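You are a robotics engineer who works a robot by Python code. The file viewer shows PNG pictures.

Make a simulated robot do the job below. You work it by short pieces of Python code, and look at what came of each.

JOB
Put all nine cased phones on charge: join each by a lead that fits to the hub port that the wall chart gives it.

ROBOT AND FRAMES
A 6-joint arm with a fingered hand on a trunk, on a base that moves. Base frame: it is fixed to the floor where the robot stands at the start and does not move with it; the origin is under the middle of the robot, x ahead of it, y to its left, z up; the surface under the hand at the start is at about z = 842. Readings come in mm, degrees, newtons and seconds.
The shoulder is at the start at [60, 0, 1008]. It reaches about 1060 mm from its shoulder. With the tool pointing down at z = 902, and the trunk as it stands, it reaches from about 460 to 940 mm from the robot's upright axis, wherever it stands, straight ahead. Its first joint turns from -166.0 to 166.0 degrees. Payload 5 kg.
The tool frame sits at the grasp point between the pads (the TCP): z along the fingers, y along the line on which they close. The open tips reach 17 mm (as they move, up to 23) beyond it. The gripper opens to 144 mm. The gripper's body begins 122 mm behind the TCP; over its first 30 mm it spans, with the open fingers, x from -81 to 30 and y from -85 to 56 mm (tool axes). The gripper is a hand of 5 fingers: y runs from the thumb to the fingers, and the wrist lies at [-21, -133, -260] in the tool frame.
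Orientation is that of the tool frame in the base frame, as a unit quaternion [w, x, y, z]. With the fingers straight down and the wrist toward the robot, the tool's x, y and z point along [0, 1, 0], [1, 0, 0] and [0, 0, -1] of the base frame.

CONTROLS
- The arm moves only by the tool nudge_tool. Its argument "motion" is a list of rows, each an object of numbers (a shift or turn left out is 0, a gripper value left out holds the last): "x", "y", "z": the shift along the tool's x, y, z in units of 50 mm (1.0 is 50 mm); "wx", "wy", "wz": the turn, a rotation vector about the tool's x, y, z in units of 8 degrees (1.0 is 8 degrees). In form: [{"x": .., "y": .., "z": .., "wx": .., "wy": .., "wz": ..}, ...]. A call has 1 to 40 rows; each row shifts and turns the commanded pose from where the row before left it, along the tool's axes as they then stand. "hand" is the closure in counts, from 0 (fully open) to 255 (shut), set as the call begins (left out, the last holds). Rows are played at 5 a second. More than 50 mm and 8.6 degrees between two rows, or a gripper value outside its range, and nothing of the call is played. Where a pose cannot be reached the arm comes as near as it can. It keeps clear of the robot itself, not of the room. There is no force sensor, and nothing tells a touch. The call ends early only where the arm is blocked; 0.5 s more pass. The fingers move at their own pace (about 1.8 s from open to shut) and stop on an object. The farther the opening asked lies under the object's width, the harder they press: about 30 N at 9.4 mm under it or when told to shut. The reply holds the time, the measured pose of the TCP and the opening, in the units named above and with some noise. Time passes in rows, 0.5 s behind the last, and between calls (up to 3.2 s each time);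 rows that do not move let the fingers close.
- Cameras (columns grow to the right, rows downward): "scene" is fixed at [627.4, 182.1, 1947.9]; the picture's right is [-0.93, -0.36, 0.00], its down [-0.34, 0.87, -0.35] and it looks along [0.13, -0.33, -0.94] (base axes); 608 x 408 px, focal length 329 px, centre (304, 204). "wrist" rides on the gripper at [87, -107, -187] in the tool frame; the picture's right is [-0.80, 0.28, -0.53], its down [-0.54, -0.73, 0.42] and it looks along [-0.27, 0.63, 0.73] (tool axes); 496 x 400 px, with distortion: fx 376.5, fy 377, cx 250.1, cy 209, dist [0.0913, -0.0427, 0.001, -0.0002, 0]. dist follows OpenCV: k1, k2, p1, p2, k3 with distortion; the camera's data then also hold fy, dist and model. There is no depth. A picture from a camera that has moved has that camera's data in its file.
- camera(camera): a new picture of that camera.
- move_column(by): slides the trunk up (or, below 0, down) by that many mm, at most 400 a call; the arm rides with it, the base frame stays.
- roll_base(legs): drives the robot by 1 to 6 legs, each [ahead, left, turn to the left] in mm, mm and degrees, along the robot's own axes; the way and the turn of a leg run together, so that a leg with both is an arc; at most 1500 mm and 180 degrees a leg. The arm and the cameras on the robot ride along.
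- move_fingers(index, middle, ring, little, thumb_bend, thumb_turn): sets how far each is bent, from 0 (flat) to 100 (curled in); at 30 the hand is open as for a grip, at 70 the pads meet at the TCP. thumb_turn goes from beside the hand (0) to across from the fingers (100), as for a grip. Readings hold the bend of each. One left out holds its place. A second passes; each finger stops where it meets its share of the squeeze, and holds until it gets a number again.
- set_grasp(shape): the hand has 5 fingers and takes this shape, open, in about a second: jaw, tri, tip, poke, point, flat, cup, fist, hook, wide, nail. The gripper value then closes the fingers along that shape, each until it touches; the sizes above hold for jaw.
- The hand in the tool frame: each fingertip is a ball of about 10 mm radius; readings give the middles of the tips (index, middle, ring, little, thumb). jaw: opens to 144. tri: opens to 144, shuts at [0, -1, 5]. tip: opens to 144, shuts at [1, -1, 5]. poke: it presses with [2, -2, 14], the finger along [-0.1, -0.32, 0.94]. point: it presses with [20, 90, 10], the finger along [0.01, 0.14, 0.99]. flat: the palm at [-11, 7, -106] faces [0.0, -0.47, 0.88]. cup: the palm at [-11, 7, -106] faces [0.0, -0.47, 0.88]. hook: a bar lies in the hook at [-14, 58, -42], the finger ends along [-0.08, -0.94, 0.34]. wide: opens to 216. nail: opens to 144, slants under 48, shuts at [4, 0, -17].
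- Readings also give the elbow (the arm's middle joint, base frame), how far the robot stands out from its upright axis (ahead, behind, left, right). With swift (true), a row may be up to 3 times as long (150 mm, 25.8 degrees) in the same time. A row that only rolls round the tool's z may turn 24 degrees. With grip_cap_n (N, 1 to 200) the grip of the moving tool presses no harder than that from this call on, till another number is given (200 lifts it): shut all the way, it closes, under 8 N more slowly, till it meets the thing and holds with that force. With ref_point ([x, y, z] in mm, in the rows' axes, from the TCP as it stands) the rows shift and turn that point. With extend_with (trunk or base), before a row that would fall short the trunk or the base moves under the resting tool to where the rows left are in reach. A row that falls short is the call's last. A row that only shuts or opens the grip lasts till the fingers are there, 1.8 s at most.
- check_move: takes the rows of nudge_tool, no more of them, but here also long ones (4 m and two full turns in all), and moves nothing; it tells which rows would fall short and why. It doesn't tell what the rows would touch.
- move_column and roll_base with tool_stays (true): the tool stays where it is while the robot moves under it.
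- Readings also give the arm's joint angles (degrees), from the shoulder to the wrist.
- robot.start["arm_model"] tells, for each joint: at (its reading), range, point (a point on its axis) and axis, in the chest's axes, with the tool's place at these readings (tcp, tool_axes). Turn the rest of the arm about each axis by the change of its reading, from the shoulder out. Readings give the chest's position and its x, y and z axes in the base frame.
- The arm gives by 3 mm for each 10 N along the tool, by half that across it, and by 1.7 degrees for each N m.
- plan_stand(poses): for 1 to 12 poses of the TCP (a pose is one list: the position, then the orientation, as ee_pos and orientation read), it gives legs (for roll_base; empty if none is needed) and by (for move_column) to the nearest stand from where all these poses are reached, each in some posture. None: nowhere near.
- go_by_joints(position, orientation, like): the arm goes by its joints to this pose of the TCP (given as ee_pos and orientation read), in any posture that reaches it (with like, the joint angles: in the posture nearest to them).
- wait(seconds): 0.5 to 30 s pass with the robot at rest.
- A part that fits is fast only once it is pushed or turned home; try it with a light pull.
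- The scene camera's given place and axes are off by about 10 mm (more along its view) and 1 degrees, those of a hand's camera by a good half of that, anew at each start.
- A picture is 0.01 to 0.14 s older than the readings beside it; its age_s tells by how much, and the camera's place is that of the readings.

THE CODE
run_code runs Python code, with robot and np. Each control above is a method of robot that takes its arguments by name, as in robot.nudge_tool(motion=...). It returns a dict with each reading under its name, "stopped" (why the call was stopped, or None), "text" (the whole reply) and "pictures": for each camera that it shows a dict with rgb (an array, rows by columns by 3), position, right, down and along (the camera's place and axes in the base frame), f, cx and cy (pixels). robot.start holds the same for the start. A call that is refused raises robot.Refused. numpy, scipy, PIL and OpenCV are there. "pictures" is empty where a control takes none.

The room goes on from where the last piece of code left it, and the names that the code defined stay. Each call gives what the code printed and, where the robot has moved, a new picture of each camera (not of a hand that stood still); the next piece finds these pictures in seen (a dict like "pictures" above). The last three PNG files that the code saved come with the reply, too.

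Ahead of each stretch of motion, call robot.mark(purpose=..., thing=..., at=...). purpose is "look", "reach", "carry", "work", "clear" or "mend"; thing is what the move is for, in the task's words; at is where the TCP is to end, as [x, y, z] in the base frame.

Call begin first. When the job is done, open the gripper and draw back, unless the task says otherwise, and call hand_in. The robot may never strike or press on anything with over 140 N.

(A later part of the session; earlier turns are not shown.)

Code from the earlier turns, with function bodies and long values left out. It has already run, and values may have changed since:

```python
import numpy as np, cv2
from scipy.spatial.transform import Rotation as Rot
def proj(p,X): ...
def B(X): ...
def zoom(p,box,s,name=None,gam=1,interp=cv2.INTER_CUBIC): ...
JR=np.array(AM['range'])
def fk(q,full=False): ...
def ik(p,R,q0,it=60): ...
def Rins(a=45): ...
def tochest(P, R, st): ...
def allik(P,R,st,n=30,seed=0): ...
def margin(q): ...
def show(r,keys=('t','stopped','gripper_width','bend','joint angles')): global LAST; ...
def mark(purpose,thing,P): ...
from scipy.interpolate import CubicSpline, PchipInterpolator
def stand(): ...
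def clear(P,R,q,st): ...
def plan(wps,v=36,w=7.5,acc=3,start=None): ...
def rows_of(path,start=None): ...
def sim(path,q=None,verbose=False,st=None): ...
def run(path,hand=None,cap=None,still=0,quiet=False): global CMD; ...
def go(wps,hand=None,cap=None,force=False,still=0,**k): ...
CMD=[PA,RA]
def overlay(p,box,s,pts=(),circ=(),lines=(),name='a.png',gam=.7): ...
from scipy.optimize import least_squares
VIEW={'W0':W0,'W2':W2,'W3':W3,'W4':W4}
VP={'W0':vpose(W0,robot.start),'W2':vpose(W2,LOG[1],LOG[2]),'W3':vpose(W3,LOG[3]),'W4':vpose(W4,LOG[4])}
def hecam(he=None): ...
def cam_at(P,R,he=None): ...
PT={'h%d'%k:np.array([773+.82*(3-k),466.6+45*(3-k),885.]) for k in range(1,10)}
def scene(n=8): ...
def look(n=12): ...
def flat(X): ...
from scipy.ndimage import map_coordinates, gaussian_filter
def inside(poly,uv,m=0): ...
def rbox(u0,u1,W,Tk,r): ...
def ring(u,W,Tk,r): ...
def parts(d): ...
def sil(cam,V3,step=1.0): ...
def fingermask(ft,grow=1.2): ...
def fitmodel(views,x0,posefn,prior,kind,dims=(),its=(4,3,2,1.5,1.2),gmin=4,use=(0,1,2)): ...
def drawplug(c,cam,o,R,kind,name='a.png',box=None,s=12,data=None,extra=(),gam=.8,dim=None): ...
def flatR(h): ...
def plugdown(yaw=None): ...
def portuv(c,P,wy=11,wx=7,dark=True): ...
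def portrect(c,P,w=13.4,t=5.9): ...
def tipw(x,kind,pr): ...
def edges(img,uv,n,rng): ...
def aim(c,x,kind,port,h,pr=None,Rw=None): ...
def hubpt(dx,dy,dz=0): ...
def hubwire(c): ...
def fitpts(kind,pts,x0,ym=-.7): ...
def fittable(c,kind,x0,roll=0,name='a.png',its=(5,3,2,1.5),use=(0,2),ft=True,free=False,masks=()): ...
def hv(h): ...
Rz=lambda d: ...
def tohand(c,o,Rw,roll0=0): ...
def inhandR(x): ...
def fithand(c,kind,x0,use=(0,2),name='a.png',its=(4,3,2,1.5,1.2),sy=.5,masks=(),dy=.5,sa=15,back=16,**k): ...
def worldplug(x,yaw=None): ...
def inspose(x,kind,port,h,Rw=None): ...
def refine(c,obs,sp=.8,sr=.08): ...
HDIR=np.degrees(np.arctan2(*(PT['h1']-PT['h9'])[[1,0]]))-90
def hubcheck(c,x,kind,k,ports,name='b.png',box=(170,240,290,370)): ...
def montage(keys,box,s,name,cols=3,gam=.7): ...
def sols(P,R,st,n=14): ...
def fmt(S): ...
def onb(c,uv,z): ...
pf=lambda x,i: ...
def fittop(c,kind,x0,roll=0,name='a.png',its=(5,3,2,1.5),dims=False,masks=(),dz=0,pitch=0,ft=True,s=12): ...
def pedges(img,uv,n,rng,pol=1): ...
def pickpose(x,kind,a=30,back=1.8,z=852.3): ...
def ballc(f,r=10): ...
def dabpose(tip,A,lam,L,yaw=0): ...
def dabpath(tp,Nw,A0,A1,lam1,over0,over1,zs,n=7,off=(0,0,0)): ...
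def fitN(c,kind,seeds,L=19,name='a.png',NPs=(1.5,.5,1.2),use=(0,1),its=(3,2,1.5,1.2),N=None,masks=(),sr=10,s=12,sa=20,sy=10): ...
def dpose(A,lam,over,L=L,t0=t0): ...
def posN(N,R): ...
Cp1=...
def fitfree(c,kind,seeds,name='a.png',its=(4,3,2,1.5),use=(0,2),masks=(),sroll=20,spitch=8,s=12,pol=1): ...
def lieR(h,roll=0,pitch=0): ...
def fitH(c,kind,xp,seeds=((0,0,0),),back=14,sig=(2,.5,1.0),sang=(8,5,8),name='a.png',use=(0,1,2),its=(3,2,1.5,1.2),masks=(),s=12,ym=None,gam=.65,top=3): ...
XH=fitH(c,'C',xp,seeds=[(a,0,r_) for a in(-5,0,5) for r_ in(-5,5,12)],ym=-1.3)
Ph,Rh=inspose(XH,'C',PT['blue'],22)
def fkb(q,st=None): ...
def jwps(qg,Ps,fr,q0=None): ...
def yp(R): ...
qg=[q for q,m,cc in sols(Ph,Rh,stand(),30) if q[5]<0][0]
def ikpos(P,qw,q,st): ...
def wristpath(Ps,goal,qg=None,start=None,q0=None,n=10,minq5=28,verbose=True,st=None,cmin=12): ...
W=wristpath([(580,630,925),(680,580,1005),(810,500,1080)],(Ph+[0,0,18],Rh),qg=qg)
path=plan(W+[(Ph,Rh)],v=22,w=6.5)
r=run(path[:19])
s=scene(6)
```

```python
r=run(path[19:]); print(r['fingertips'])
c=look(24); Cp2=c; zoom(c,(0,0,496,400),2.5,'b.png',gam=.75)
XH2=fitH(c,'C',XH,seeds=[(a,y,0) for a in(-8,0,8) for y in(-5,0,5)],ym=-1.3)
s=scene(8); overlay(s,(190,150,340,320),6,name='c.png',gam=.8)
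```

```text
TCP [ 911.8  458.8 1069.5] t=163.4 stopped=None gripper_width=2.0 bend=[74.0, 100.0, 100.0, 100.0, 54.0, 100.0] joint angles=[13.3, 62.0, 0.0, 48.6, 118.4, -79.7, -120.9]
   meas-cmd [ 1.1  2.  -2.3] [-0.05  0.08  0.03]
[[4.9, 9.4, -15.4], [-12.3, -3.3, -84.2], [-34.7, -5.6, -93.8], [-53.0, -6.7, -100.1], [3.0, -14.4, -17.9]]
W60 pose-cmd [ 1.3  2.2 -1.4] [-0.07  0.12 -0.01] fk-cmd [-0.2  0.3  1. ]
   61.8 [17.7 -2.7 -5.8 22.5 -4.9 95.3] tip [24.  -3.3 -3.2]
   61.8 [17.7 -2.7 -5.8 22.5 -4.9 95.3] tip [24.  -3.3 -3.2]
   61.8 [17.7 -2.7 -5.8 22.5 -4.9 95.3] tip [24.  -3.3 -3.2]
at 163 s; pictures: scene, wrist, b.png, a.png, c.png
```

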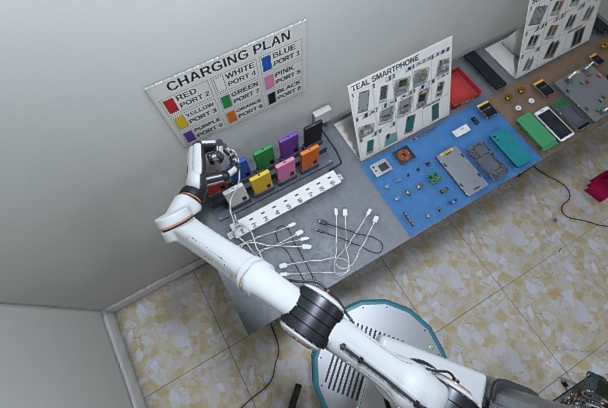

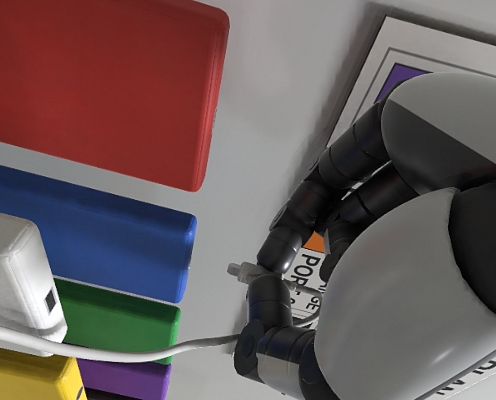

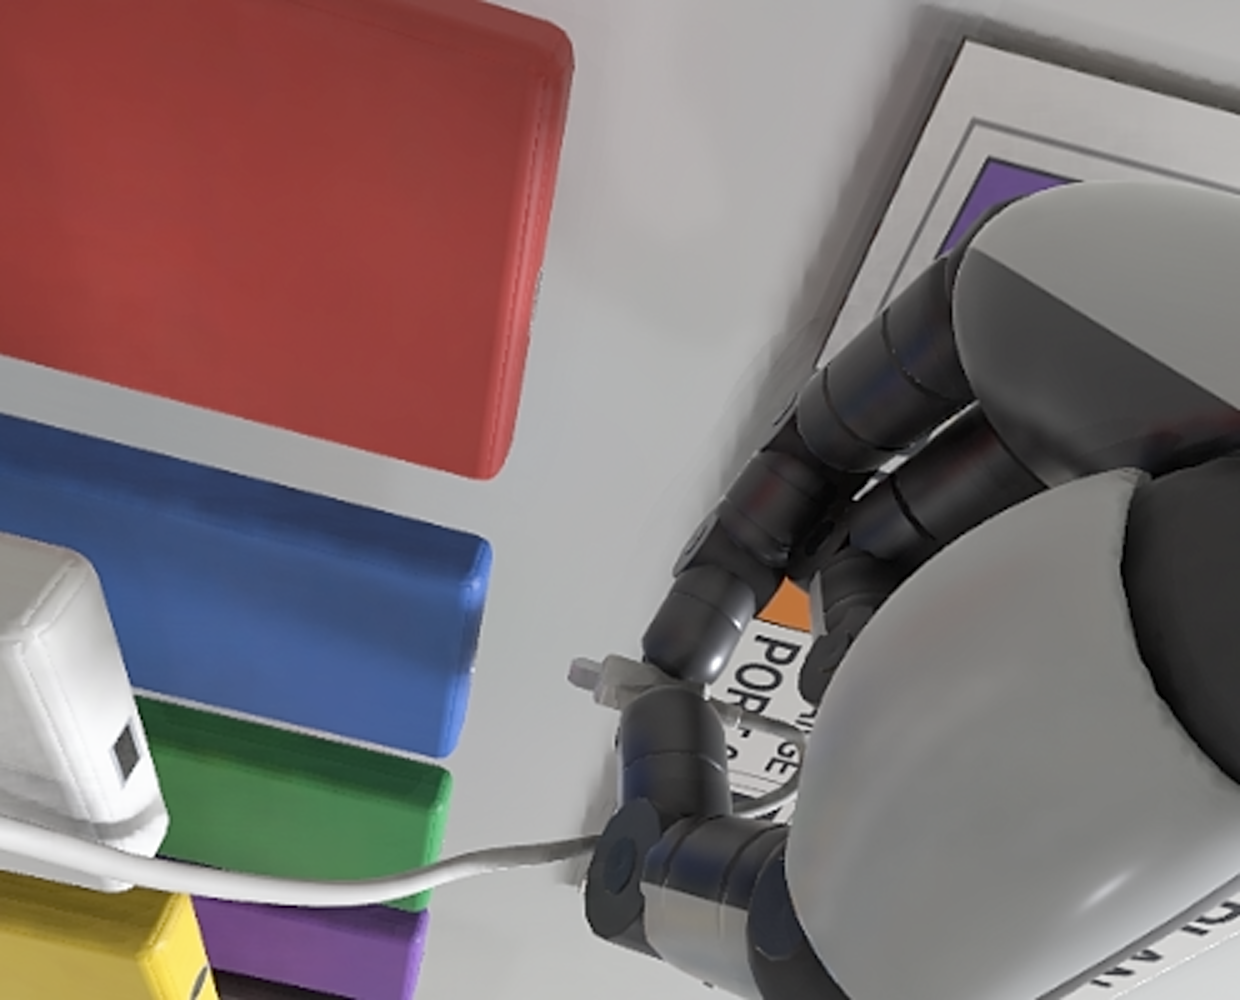

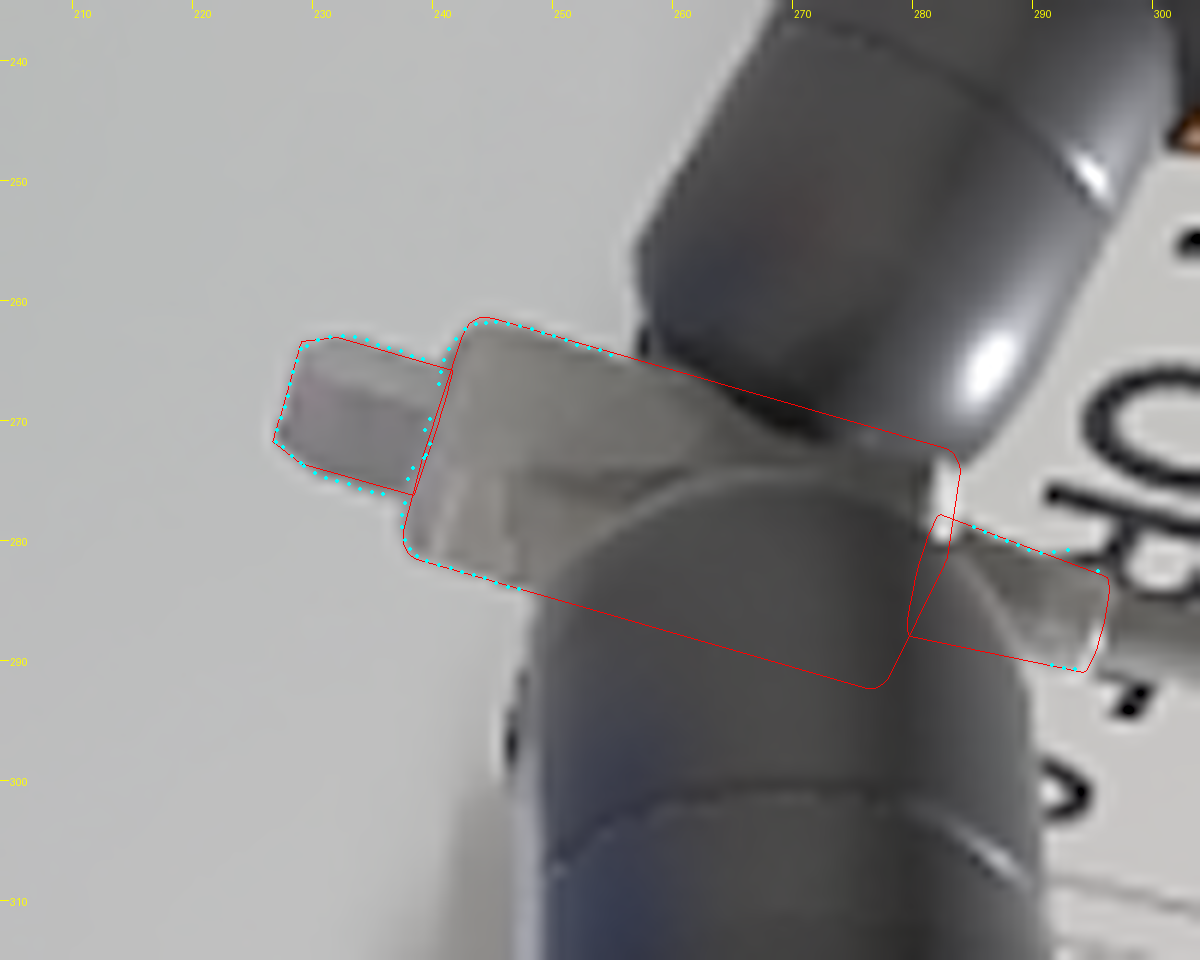

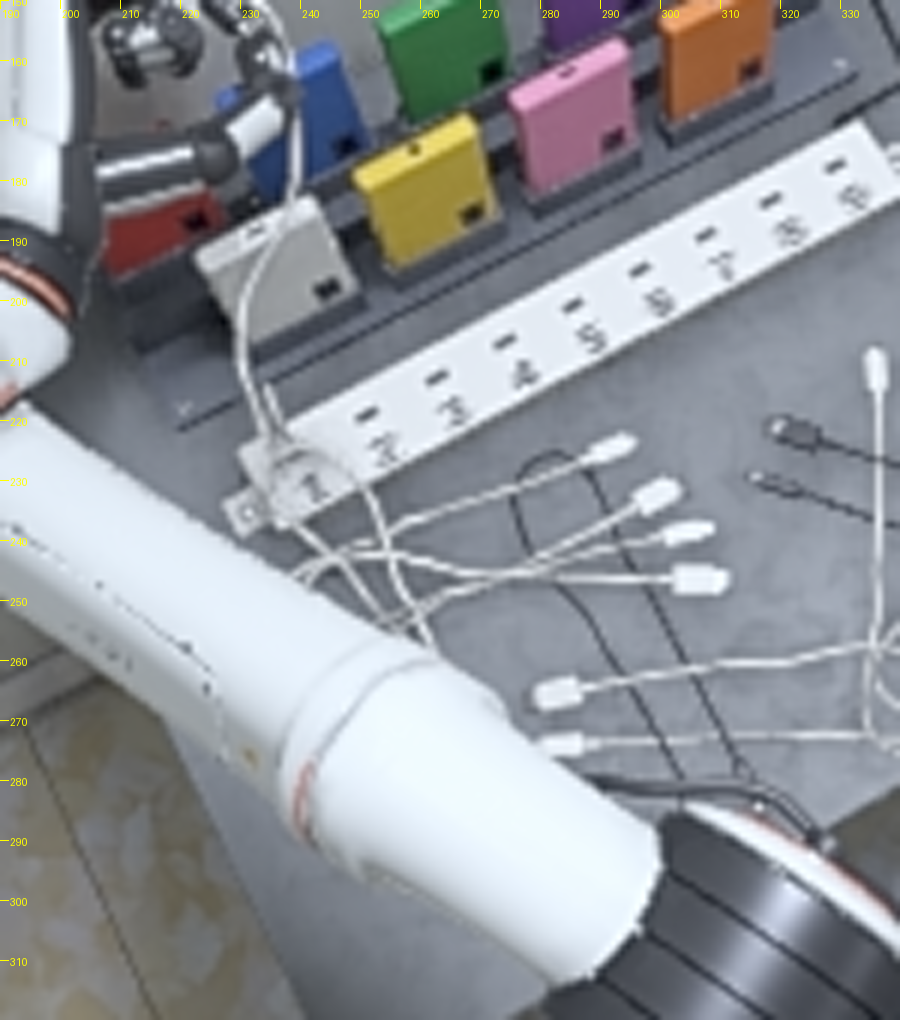

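```python
def cedges(img,uv,n,rng):
    ts=np.arange(-rng-2,rng+2.01,.25); P=uv[:,None]+ts[None,:,None]*n[:,None]; tn=np.c_[-n[:,1],n[:,0]]
    pr=sum(np.stack([map_coordinates(img[...,c],[(P+k*tn[:,None])[...,1]-.5,(P+k*tn[:,None])[...,0]-.5],order=3,prefilter=False,mode='nearest') for c in range(3)],-1) for k in(-.7,0,.7))/3
    d=pr[:,:3].mean(1)-pr[:,-3:].mean(1); d/=np.linalg.norm(d,axis=1)[:,None]+1e-6
    L=(pr*d[:,None]).sum(-1); g=(L[:,:-4]-L[:,4:]); tt=ts[2:-2]
    j=np.clip((g*(np.abs(tt)<=rng)).argmax(1),1,len(tt)-2); k=np.arange(len(j))
    den=g[k,j-1]-2*g[k,j]+g[k,j+1]; off=np.clip(.5*(g[k,j-1]-g[k,j+1])/np.where(den<-1e-6,den,-1e-6),-.5,.5)
    return tt[j]+off*.25,g[k,j]*(np.abs(tt[j])<rng)
HANDM=np.array([(500,66),(396,70),(376,98),(308,156),(266,212),(249,250),(210,250),(210,288),(240,298),(240,322),(228,345),(232,378),(298,404),(500,404)],float)
from matplotlib.path import Path as _P if False else None
```

```text
Traceback (most recent call last):
  File "code116", line 11
    from matplotlib.path import Path as _P if False else None
                                           ^^
SyntaxError: invalid syntax
at 163 s; pictures: none, as the robot has not moved
```

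```python
def cedges(img,uv,n,rng):
    ts=np.arange(-rng-2,rng+2.01,.25); P=uv[:,None]+ts[None,:,None]*n[:,None]; tn=np.c_[-n[:,1],n[:,0]]
    pr=sum(np.stack([map_coordinates(img[...,c],[(P+k*tn[:,None])[...,1]-.5,(P+k*tn[:,None])[...,0]-.5],order=3,prefilter=False,mode='nearest') for c in range(3)],-1) for k in(-.7,0,.7))/3
    d=pr[:,:3].mean(1)-pr[:,-3:].mean(1); d/=np.linalg.norm(d,axis=1)[:,None]+1e-6
    L=(pr*d[:,None]).sum(-1); g=(L[:,:-4]-L[:,4:]); tt=ts[2:-2]
    j=np.clip((g*(np.abs(tt)<=rng)).argmax(1),1,len(tt)-2); k=np.arange(len(j))
    den=g[k,j-1]-2*g[k,j]+g[k,j+1]; off=np.clip(.5*(g[k,j-1]-g[k,j+1])/np.where(den<-1e-6,den,-1e-6),-.5,.5)
    return tt[j]+off*.25,g[k,j]*(np.abs(tt[j])<rng)
HANDM=np.array([(500,66),(396,70),(376,98),(308,156),(266,212),(249,250),(210,250),(210,288),(240,298),(240,322),(228,345),(232,378),(298,404),(500,404)],np.float32)
def inpoly(poly,uv): return np.array([cv2.pointPolygonTest(np.asarray(poly,np.float32),(float(u),float(v)),False)>=0 for u,v in uv],bool)
NAMES=['red','blue','green','purple','black','white','yellow','pink','orange']
RK={'W':76.,'T':14.,'r':3.,'yaw':-.9,'lean':0.,'dx':0.}
for i,n in enumerate(NAMES[:5]):
    if n not in PT: PT[n]=PT['blue']+[-1.5*(i-1),-94*(i-1),0]
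for i,n in enumerate(NAMES[5:]):
    if n not in PT: PT[n]=PT['white']+[-1.5*i,-93.5*i,0]
def phoneV(P,k=None,H=90):
    k=k or RK; V=rbox(-H,0,k['W'],k['T'],k['r'])   # u up, v along the row, w across
    R=Rz(k['yaw'])@Rot.from_euler('y',k['lean'],degrees=True).as_matrix()
    return np.c_[V[:,2]-k['dx'],V[:,1],V[:,0]]@R.T+P
def rackdata(cam,img,PP,k,rng,names,mask=HANDM,step=3.):
    S={}
    for n in NAMES:
        V=B(phoneV(PP[n],k)); d=(V-cam['position'])@cam['along']
        if d.min()<25: continue
        S[n]=(sil(cam,V,step),np.linalg.norm(B(PP[n])-cam['position']),V)
    out=[]
    for n in names:
        if n not in S: continue
        (a,b,w,uv,nn,poly),d,V=S[n]; z=V[a,2]*(1-w)+V[b,2]*w
        ok=(uv[:,0]>8)&(uv[:,0]<488)&(uv[:,1]>8)&(uv[:,1]<392)&(z>PP[n][2]-75)&~inpoly(mask,uv)
        for m,(s2,d2,_) in S.items():
            if m!=n:
                if d2<d: ok&=~inside(s2[5],uv,3)
                else: ok&=~(inside(s2[5],uv,4)&~inside(s2[5],uv,-4))
        if ok.sum()<3: continue
        t,g=cedges(img,uv[ok],nn[ok],rng); wt=np.clip((g-6)/25,0,1)**.5
        out.append((n,a[ok],b[ok],w[ok],uv[ok]+t[:,None]*nn[ok],nn[ok],wt))
    return out
def dpr(pr,d): return pr[0]+d[:3],Rot.from_rotvec(np.radians(d[3:])).as_matrix()@pr[1]
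def rob(r): return np.sign(r)*np.sqrt(np.log1p(r*r))
def drawrack(c,pr,name='a.png',box=(0,0,330,400),s=3.4,data=None,extra=()):
    cam=cam_at(*pr); L=[]
    for n in NAMES:
        V=B(phoneV(PT[n]))
        if ((V-cam['position'])@cam['along']).min()>25:
            p=sil(cam,V,5)[5].tolist(); L.append(p+p[:1]); L.append(portrect(cam,PT[n],9.6,3.7))
    overlay(c,box,s,lines=L+list(extra),name=name,gam=.75)
def rackBA(views,names,sock,keys=('W','T','r','yaw','lean','dx'),its=(8,4,2.5,2)):
    "views: key -> names seen; sock: (key,name,uv,sigma)"
    global RK
    vs=list(views); x=np.r_[np.ravel([PT[n] for n in names]),[RK[k] for k in keys],np.zeros(6*len(vs))]; x0=x.copy(); n1=3*len(names); n2=n1+len(keys)
    def unpack(x): return {**PT,**dict(zip(names,x[:n1].reshape(-1,3)))},{**RK,**dict(zip(keys,x[n1:n2]))},[cam_at(*dpr(VP[v],d)) for v,d in zip(vs,x[n2:].reshape(-1,6))]
    for rng in its:
        PP,k,cams=unpack(x); D=[rackdata(cm,VIEW[v]['f32'],PP,k,rng,views[v]) for cm,v in zip(cams,vs)]
        def res(x,dbg=False):
            PP,k,cams=unpack(x); V={n:B(phoneV(PP[n],k)) for n in names}; out=[]
            for cm,dd,v in zip(cams,D,vs):
                for n,a,b,w,tg,nn,wt in dd:
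                    e=((proj(cm,V[n][a]*(1-w[:,None])+V[n][b]*w[:,None])-tg)*nn).sum(1); out.append(rob(e*wt/max(.3,rng/8))*.5)
                    if dbg: print('   ',v,n,len(e),np.median(np.abs(e)).round(2))
            for v,n,uv,sg in sock:
                e=proj(cams[vs.index(v)],B(PP[n]))-uv; out.append(e/sg)
                if dbg: print('   sock',v,n,e.round(2))
            d=x[n2:].reshape(-1,6); out+=[d[:,:3].ravel()/.7,d[:,3:].ravel()/.08,(x[:n1]-x0[:n1])/6,(x[n1:n2]-x0[n1:n2])/3]
            for row in (NAMES[:5],NAMES[5:]):
                zz=[PP[n][2] for n in row if n in names]; out.append(np.diff(zz)/.3)
            return np.concatenate(out)
        s=least_squares(res,x,method='lm',max_nfev=2000); x=s.x
    res(x,True); PP,RK,cams=unpack(x); PT.update({n:PP[n] for n in names}); sd=np.sqrt(np.diag(np.linalg.pinv(s.jac.T@s.jac)))
    for i,n in enumerate(names): print(n,PT[n].round(2),sd[3*i:3*i+3].round(1))
    print({k:round(float(v),2) for k,v in RK.items()},sd[n1:n2].round(2))
    out={v:dpr(VP[v],d) for v,d in zip(vs,x[n2:].reshape(-1,6))}; print(x[n2:].reshape(-1,6).round(2)); return out
SOCK=[('W51','blue',np.array([192.4,272.9]),.15),('W51','red',np.array([236.5,181.1]),.15),('W51','white',np.array([137.6,171.6]),.15),('W51','yellow',np.array([53.5,282.]),.15),('W60','white',np.array([50.5,301.]),.7)]
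RV={'W51':['red','blue','green','white','yellow'],'W60':['red','blue','green','purple','white','yellow']}
RP=rackBA(RV,['red','blue','green','purple','white','yellow'],SOCK)
drawrack(Cp1,RP['W51'],'a.png'); drawrack(Cp2,RP['W60'],'b.png')
```

```text
W51 red 68 0.08
    W51 blue 84 0.11
    W51 green 40 0.07
    W51 white 74 0.13
    W51 yellow 74 0.06
    W60 red 128 0.06
    W60 blue 84 0.08
    W60 green 19 0.17
    W60 purple 16 0.15
    W60 white 60 0.11
    W60 yellow 11 1.59
   sock W51 blue [-0.21 -0.08]
   sock W51 red [-0.06 -0.09]
   sock W51 white [0.04 0.17]
   sock W51 yellow [0.05 0.08]
   sock W60 white [-0.44 -0.13]
red [ 909.18  563.71 1028.41] [0.6 0.5 0.6]
blue [ 907.55  469.68 1028.43] [0.6 0.5 0.6]
green [ 906.13  375.82 1028.28] [0.7 0.6 0.6]
purple [ 904.7   281.03 1028.3 ] [1.5 5.3 0.6]
white [850.49 517.74 992.63] [0.5 0.5 0.6]
yellow [848.98 423.83 992.63] [0.6 0.5 0.6]
{'W': 70.1, 'T': 14.22, 'r': 4.57, 'yaw': -0.98, 'lean': 0.0, 'dx': -0.01} [0.28 0.15 0.19 0.09 0.1  0.08]
[[-0.59  0.09  0.13  0.08  0.04 -0.05]
 [ 0.6  -0.12 -0.07  0.03 -0.04  0.05]]
at 163 s; pictures: a.png, b.png
```

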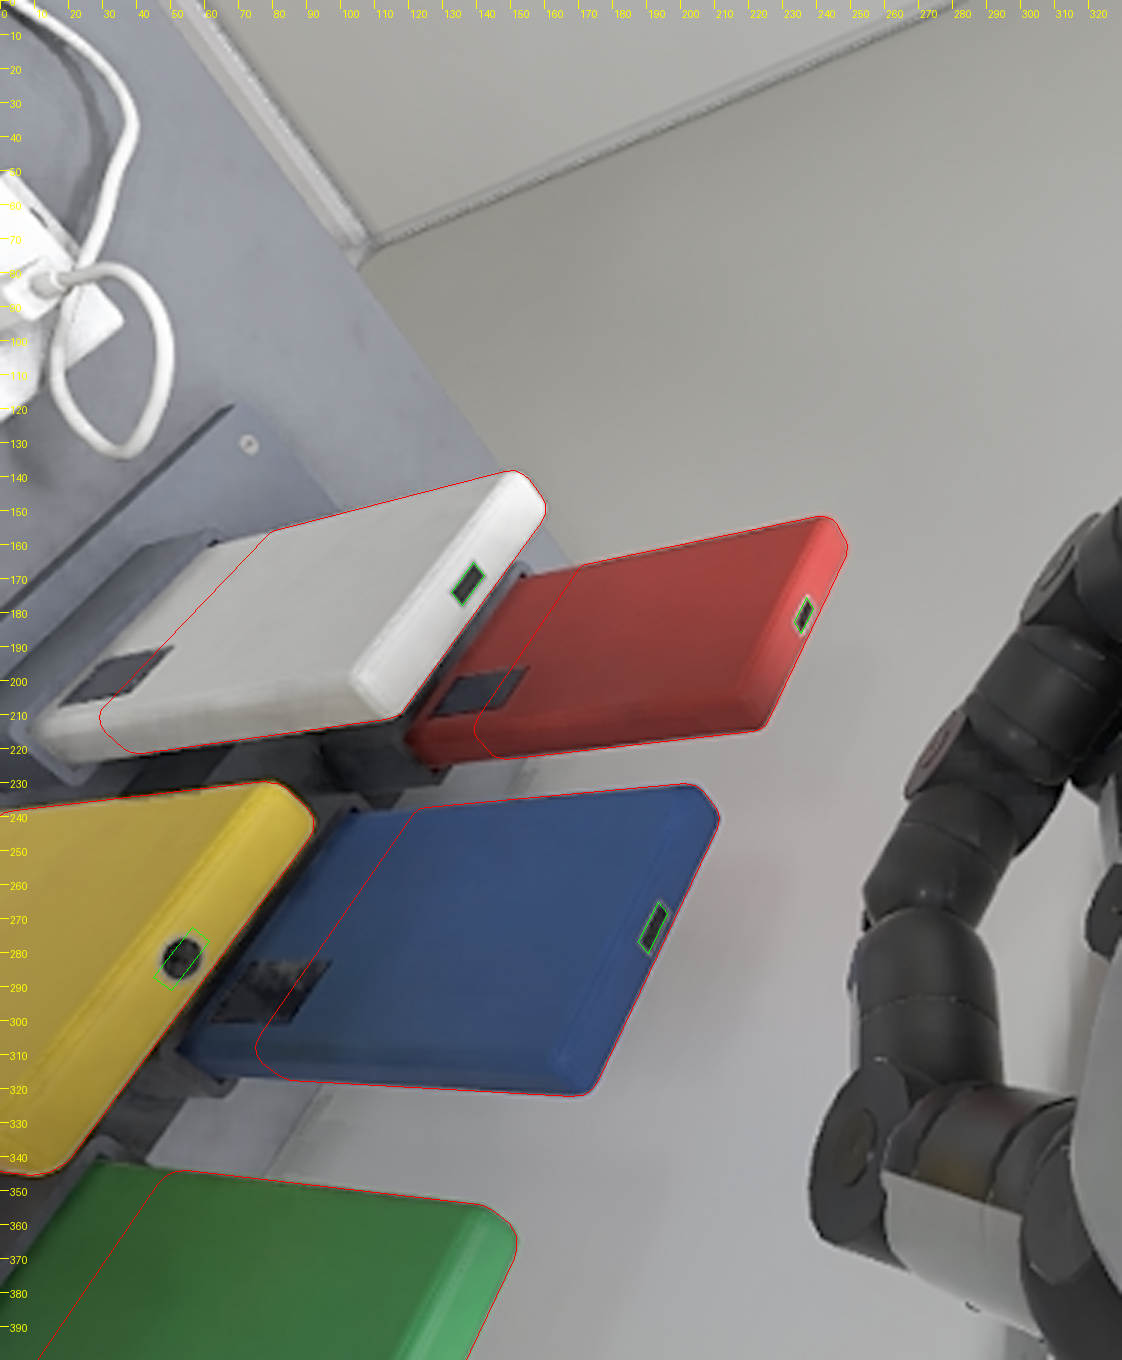

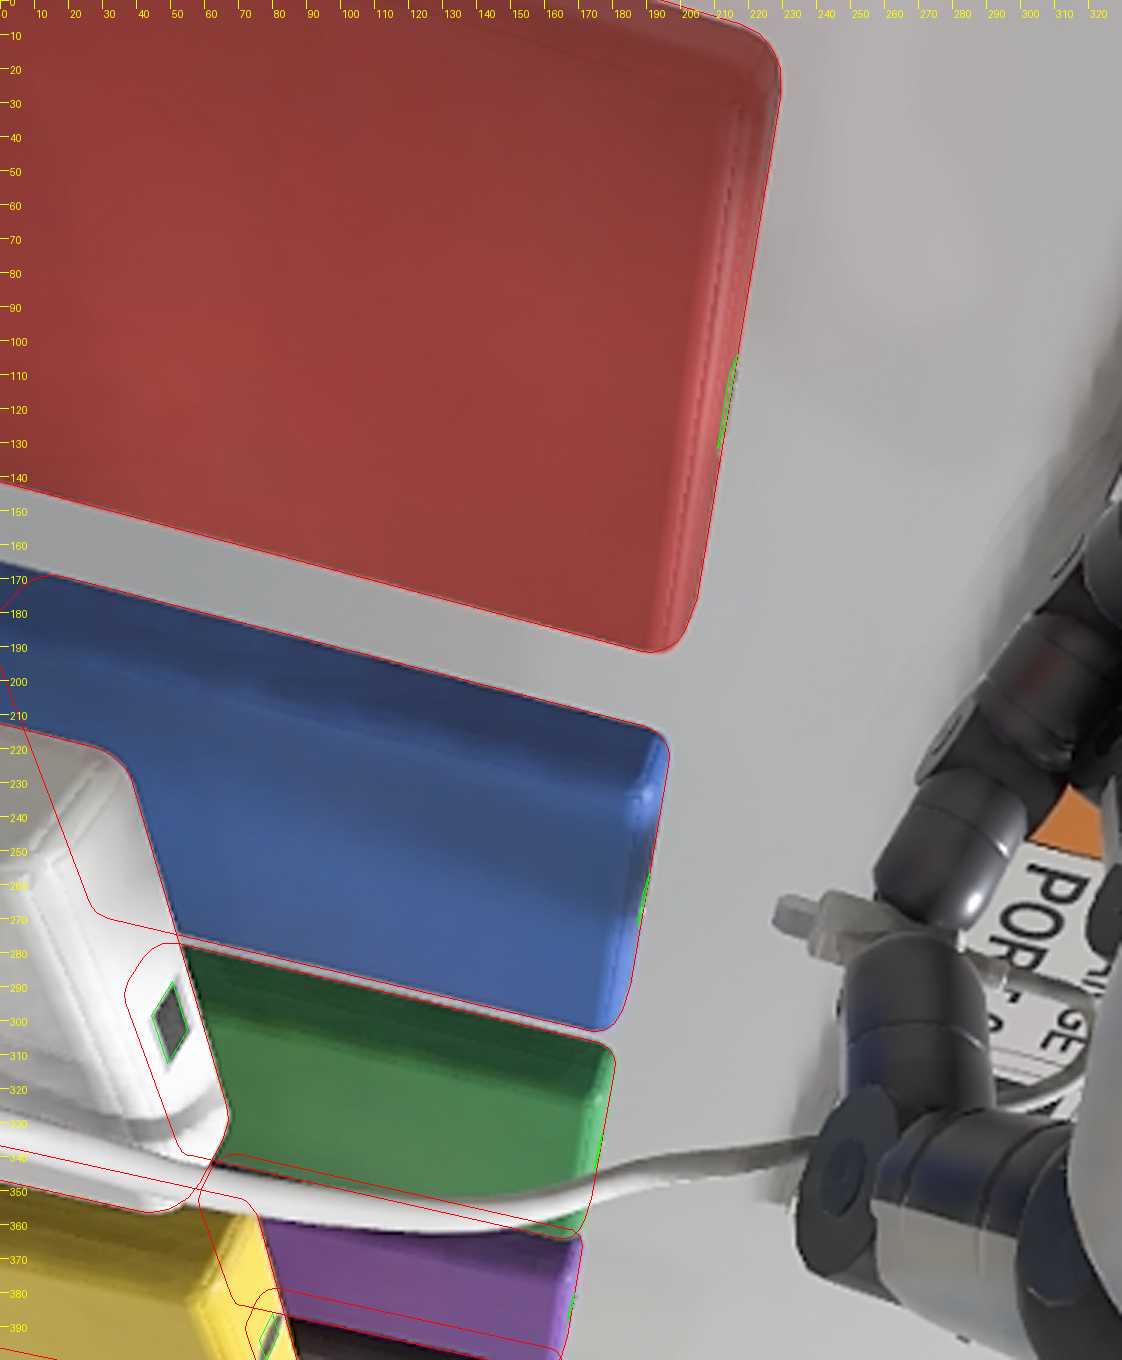

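```python
stepv=Rz(RK['yaw'])@np.array([0,-94.,0])
b0=np.mean([PT[n]-stepv*i for i,n in enumerate(NAMES[:3])],0); f0=np.mean([PT[n]-stepv*i for i,n in enumerate(NAMES[5:7])],0)
for i,n in enumerate(NAMES[:5]): PT[n]=b0+stepv*i
for i,n in enumerate(NAMES[5:]): PT[n]=f0+stepv*i
print({n:PT[n].round(1).tolist() for n in NAMES})
def rackpose(c,names=NAMES,its=(5,3,2),mask=HANDM,d0=None):
    d=np.zeros(6) if d0 is None else np.array(d0,float); V={n:B(phoneV(PT[n])) for n in NAMES}
    for rng in its:
        D=rackdata(cam_at(*dpr(c['pr'],d)),c['f32'],PT,RK,rng,names,mask)
        def res(d,raw=False):
            cm=cam_at(*dpr(c['pr'],d)); E=[((proj(cm,V[n][a]*(1-w[:,None])+V[n][b]*w[:,None])-tg)*nn).sum(1) for n,a,b,w,tg,nn,wt in D]
            if raw: return E
            return np.r_[np.concatenate([rob(e*dd[6]/max(.3,rng/8))*.5 for e,dd in zip(E,D)]),d[:3]/1.,d[3:]/.08]
        s=least_squares(res,d,method='lm'); d=s.x
    sd=np.sqrt(np.diag(np.linalg.pinv(s.jac.T@s.jac)))
    print('  rack pose',d.round(2),'+-',sd[:3].round(2),[(dd[0],len(e),round(float(np.median(np.abs(e))),2)) for e,dd in zip(res(d,True),D)])
    return dpr(c['pr'],d)
def report(c,x,kind,port,pr):
    Rw=pr[1]@inhandR(x); e=tipw(x,kind,pr)-port
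    print('tip-port',e.round(2),'lean',(Rw[:2,0]*57.3).round(1),'twist',(np.degrees(np.arctan(-Rw[0,1]/Rw[1,1]))-HDIR).round(1),'pose-cmd',(pr[0]-c['cmd'][0]).round(1)); return e
XH=XH2; pr=rackpose(Cp2); report(Cp2,XH,'C',PT['blue'],pr)
mark('work','phone plug into the blue phone',aim(Cp2,XH,'C',PT['blue'],-7,pr)[0])
r=go([aim(Cp2,XH,'C',PT['blue'],3.5,pr)],v=6,w=2,acc=2)
c=look(24); XH=fitH(c,'C',XH,ym=-1.3,name=None); pr=rackpose(c); report(c,XH,'C',PT['blue'],pr)
def drawins(c,x,kind,port,pr,name='a.png',box=(195,235,295,305),s=12,w=(9.6,3.7)):
    drawplug(c,hecam(),x[:3],inhandR(x),kind,name,box=box,s=s,extra=[portrect(cam_at(*pr),port,*w)],gam=.65)
drawins(c,XH,'C',PT['blue'],pr)
```

```text
{'red': [909.2, 563.7, 1028.4], 'blue': [907.6, 469.7, 1028.4], 'green': [906.0, 375.7, 1028.4], 'purple': [904.4, 281.8, 1028.4], 'black': [902.8, 187.8, 1028.4], 'white': [850.5, 517.8, 992.6], 'yellow': [848.9, 423.8, 992.6], 'pink': [847.3, 329.8, 992.6], 'orange': [845.7, 235.8, 992.6]}
  rack pose [ 0.69 -0.12 -0.12  0.03 -0.01  0.03] +- [0.07 0.09 0.05] [('red', 128, 0.08), ('blue', 84, 0.11), ('green', 19, 0.34), ('purple', 16, 0.13), ('white', 60, 0.1), ('yellow', 12, 0.97)]
tip-port [ 3.43  1.06 20.6 ] lean [ 2.2 -0.5] twist -0.1 pose-cmd [ 2.   2.1 -1.5]
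  sim: rows 4 err 0.0 jump 0 margin 44 q5 79..80 clear 21 ('knuckle', 'wall') q [  14.   63.    0.   49.  120.  -79. -122.]
TCP [ 909.5  456.8 1053.2] t=165.1 stopped=None gripper_width=1.8 bend=[74.0, 100.0, 100.0, 100.0, 54.0, 100.0] joint angles=[13.5, 62.8, 0.0, 48.6, 119.6, -79.1, -122.0]
   meas-cmd [ 1.5  1.2 -1.3] [-0.06 -0.05 -0.08]
W61 pose-cmd [ 1.   1.4 -0.3] [-0.1  -0.08 -0.12] fk-cmd [ 0.1 -0.   1. ]
   63.5 [17.5 -2.8 -5.1 23.1 -5.2 96.4] tip [23.8 -3.4 -2.4]
  rack pose [ 1.11  0.76 -0.69 -0.06 -0.08  0.05] +- [0.06 0.07 0.05] [('red', 132, 0.09), ('blue', 69, 0.18), ('green', 52, 0.24), ('purple', 15, 0.22), ('white', 88, 0.16), ('yellow', 12, 0.13)]
tip-port [ 0.19 -0.8   3.83] lean [ 0.1 -0.7] twist -1.2 pose-cmd [ 2.1  2.2 -1. ]
at 165 s; pictures: scene, wrist, a.png
```

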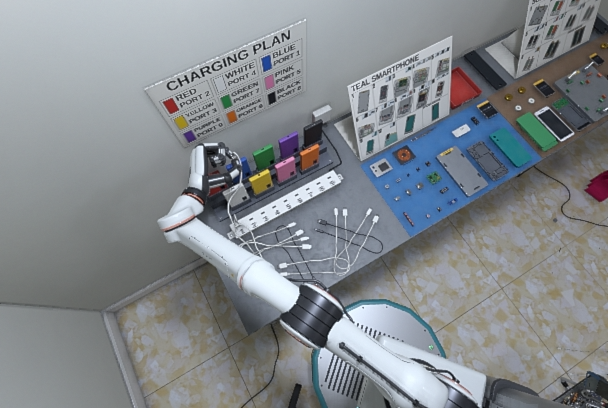

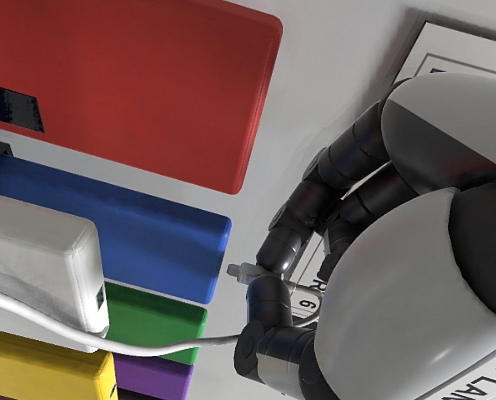

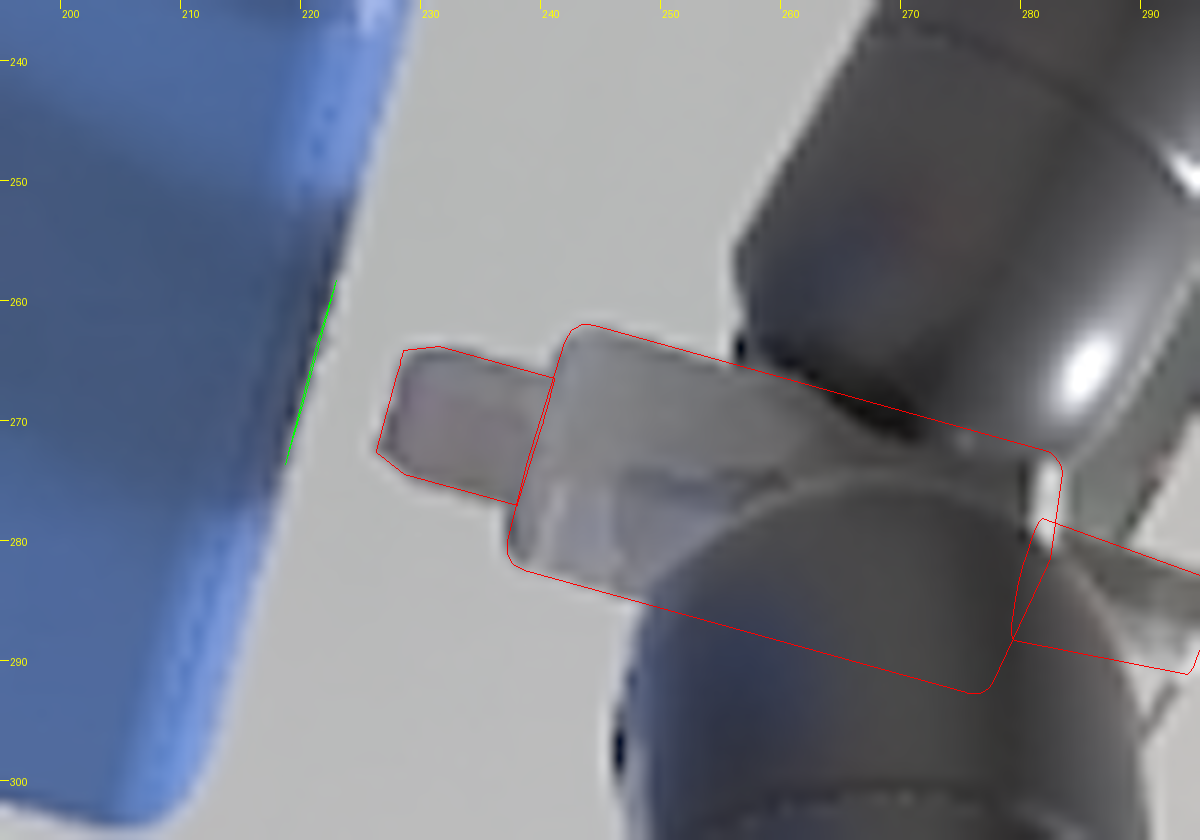

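```python
Cr=c; prr=pr
P0,R0=aim(Cr,XH,'C',PT['blue'],0,prr); P0[1]-=.3
r=run([(P0+[0,0,z],R0) for z in (2,.3,-1.2,-2.7,-4)])
c=look(16); X2=fitH(c,'C',XH,ym=-1.3,name=None,use=(0,2),masks=[sil(cam_at(*c['pr']),B(phoneV(PT['blue']+[0,0,1])))[5]]); pr=rackpose(c); report(c,X2,'C',PT['blue'],pr); drawins(c,X2,'C',PT['blue'],pr)
```

```text
TCP [ 910.   458.6 1046.8] t=166.6 stopped=None gripper_width=1.9 bend=[74.0, 100.0, 100.0, 100.0, 54.0, 100.0] joint angles=[13.6, 61.4, 0.0, 51.7, 118.0, -76.6, -121.2]
   meas-cmd [1.9 2.7 0.2] [-0.23  0.1   0.44]
W62 pose-cmd [1.  2.  0.7] [-0.2   0.04  0.33] fk-cmd [0.1 1.4 2.3]
   32.9 [16.2 -2.9 -5.4 23.8 -6.2 95. ] tip [22.5 -3.7 -2.6]
  rack pose [ 0.98  0.64  0.59  0.   -0.1  -0.04] +- [0.06 0.07 0.06] [('red', 134, 0.12), ('blue', 97, 0.09), ('green', 50, 0.36), ('purple', 7, 0.74), ('white', 102, 0.14), ('yellow', 10, 0.18)]
tip-port [-0.6  -0.28 -0.45] lean [-1.  -0.8] twist 1.7 pose-cmd [2.  2.6 1.3]
at 167 s; pictures: scene, wrist, a.png
```

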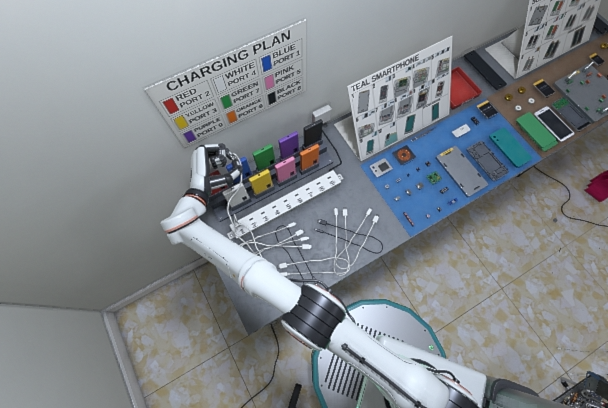

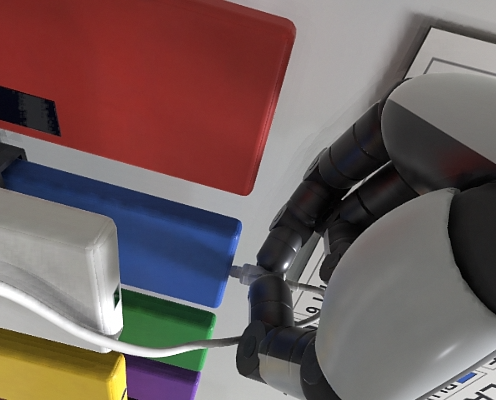

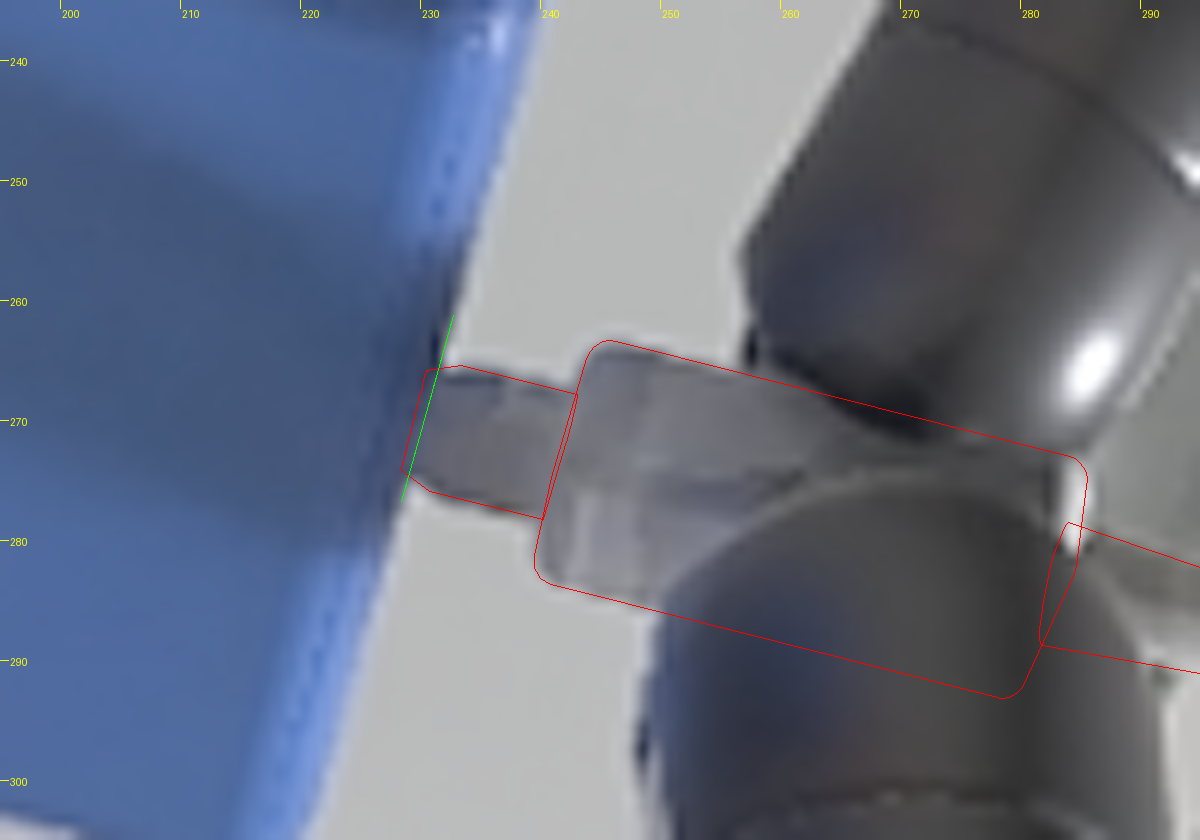

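```python
r=run([(P0+d,R0) for d in ([0.3,0,-2.4],[.9,0,-2.0],[1.5,0,-2.2],[1.5,0,-2.8])])
def check(kind,port,xp,names=NAMES,ym=-1.3,n=16,name='a.png',seeds=((0,0,0),),use=(0,2)):
    global c,pr
    c=look(n); pr=rackpose(c,names)
    x=fitH(c,kind,xp,ym=ym,name=None,use=use,seeds=seeds,masks=[sil(cam_at(*pr),B(phoneV(port+[0,0,.7])))[5]],top=1); report(c,x,kind,port,pr); drawins(c,x,kind,port,pr,name); return x
X2=check('C',PT['blue'],XH)
```

```text
TCP [ 910.   457.3 1048. ] t=167.9 stopped=None gripper_width=1.8 bend=[74.0, 100.0, 100.0, 100.0, 54.0, 100.0] joint angles=[13.7, 61.5, 0.0, 51.3, 118.1, -76.6, -121.5]
   meas-cmd [0.4 1.5 0.2] [-0.17  0.05  0.17]
W63 pose-cmd [ 0.6  1.2 -0. ] [-0.17  0.05  0.17] fk-cmd [-0.2  0.4  2.7]
  rack pose [ 0.91  1.12  0.41 -0.01 -0.07  0.07] +- [0.06 0.07 0.05] [('red', 135, 0.1), ('blue', 99, 0.09), ('green', 50, 0.31), ('purple', 6, 0.59), ('white', 101, 0.21), ('yellow', 11, 0.11)]
   32.2 [16.4 -3.5 -5.1 22.9 -8.1 96.1] tip [22.7 -4.5 -2.5]
tip-port [-0.38 -0.63 -0.48] lean [-3.1 -0.1] twist 0.6 pose-cmd [1.5 2.4 0.4]
at 168 s; pictures: scene, wrist, a.png
```

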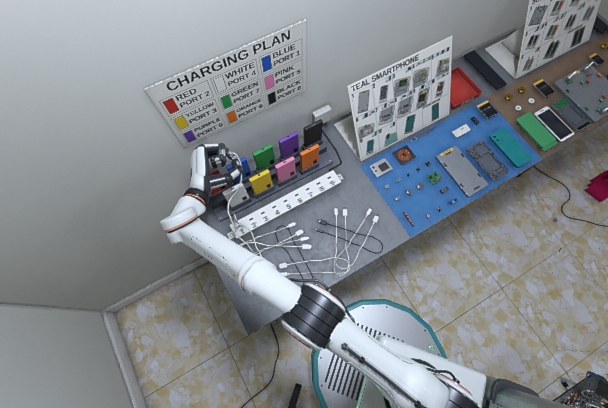

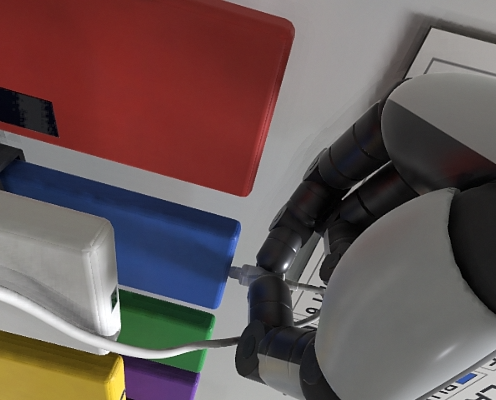

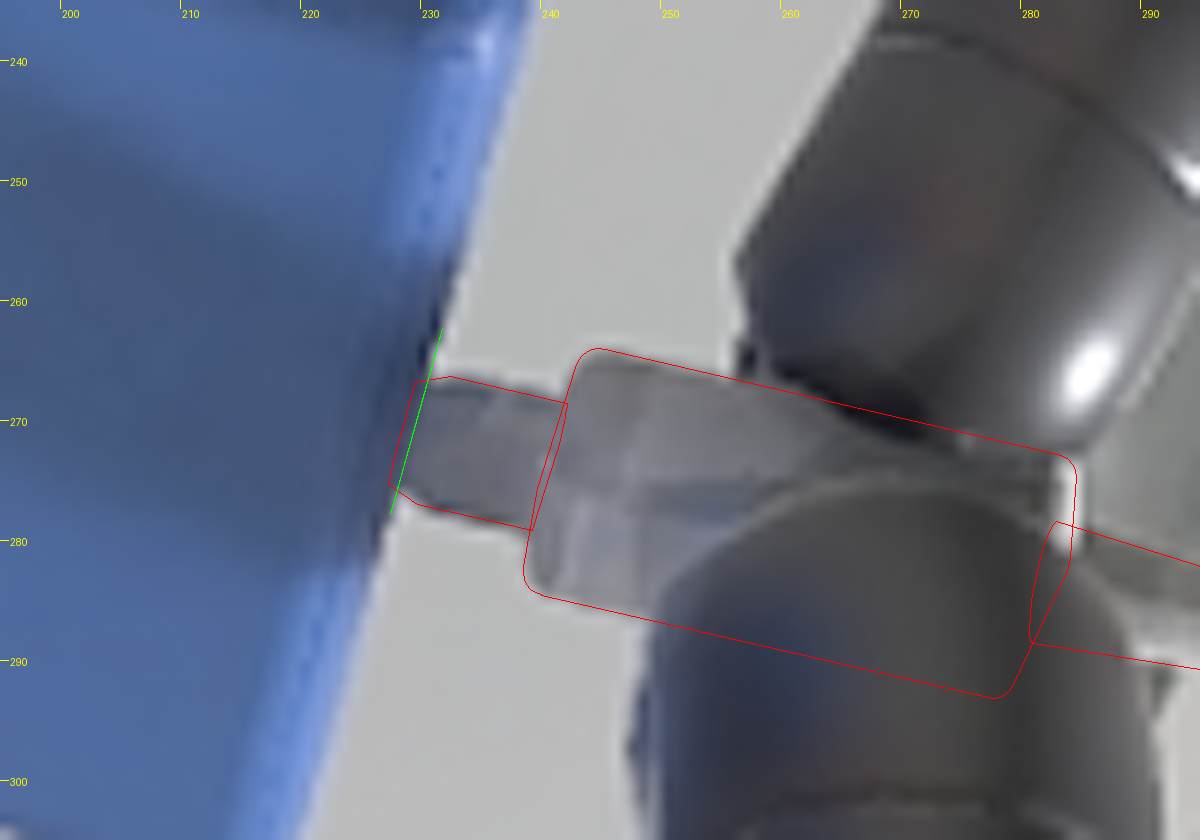

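```python
r=run([(P0+d,R0) for d in ([1.2,0,-.5],[1.2,0,1.6])])
X2=check('C',PT['blue'],XH,ym=-1.85,use=(0,1,2))
```

```text
TCP [ 909.7  456.9 1050.5] t=168.7 stopped=None gripper_width=1.4 bend=[74.0, 100.0, 100.0, 100.0, 55.0, 100.0] joint angles=[13.7, 61.0, 0.0, 51.8, 118.1, -76.6, -121.5]
   meas-cmd [ 0.4  1.1 -1.7] [-0.1   0.15  0.42]
W64 pose-cmd [ 0.2  0.8 -1. ] [-0.14  0.13  0.37] fk-cmd [-1.  -0.1  1.2]
  rack pose [ 0.76  0.75 -0.75 -0.06 -0.13 -0.08] +- [0.06 0.08 0.05] [('red', 128, 0.08), ('blue', 100, 0.09), ('green', 51, 0.35), ('purple', 7, 0.29), ('white', 97, 0.16), ('yellow', 11, 0.16)]
   55.6 [17.1 -2.9 -5.5 23.4 -5.2 97. ] tip [23.4 -3.5 -2.8]
tip-port [-0.25 -0.81  1.36] lean [-0.2 -0.3] twist -0.3 pose-cmd [ 1.   1.6 -1.7]
at 169 s; pictures: scene, wrist, a.png
```

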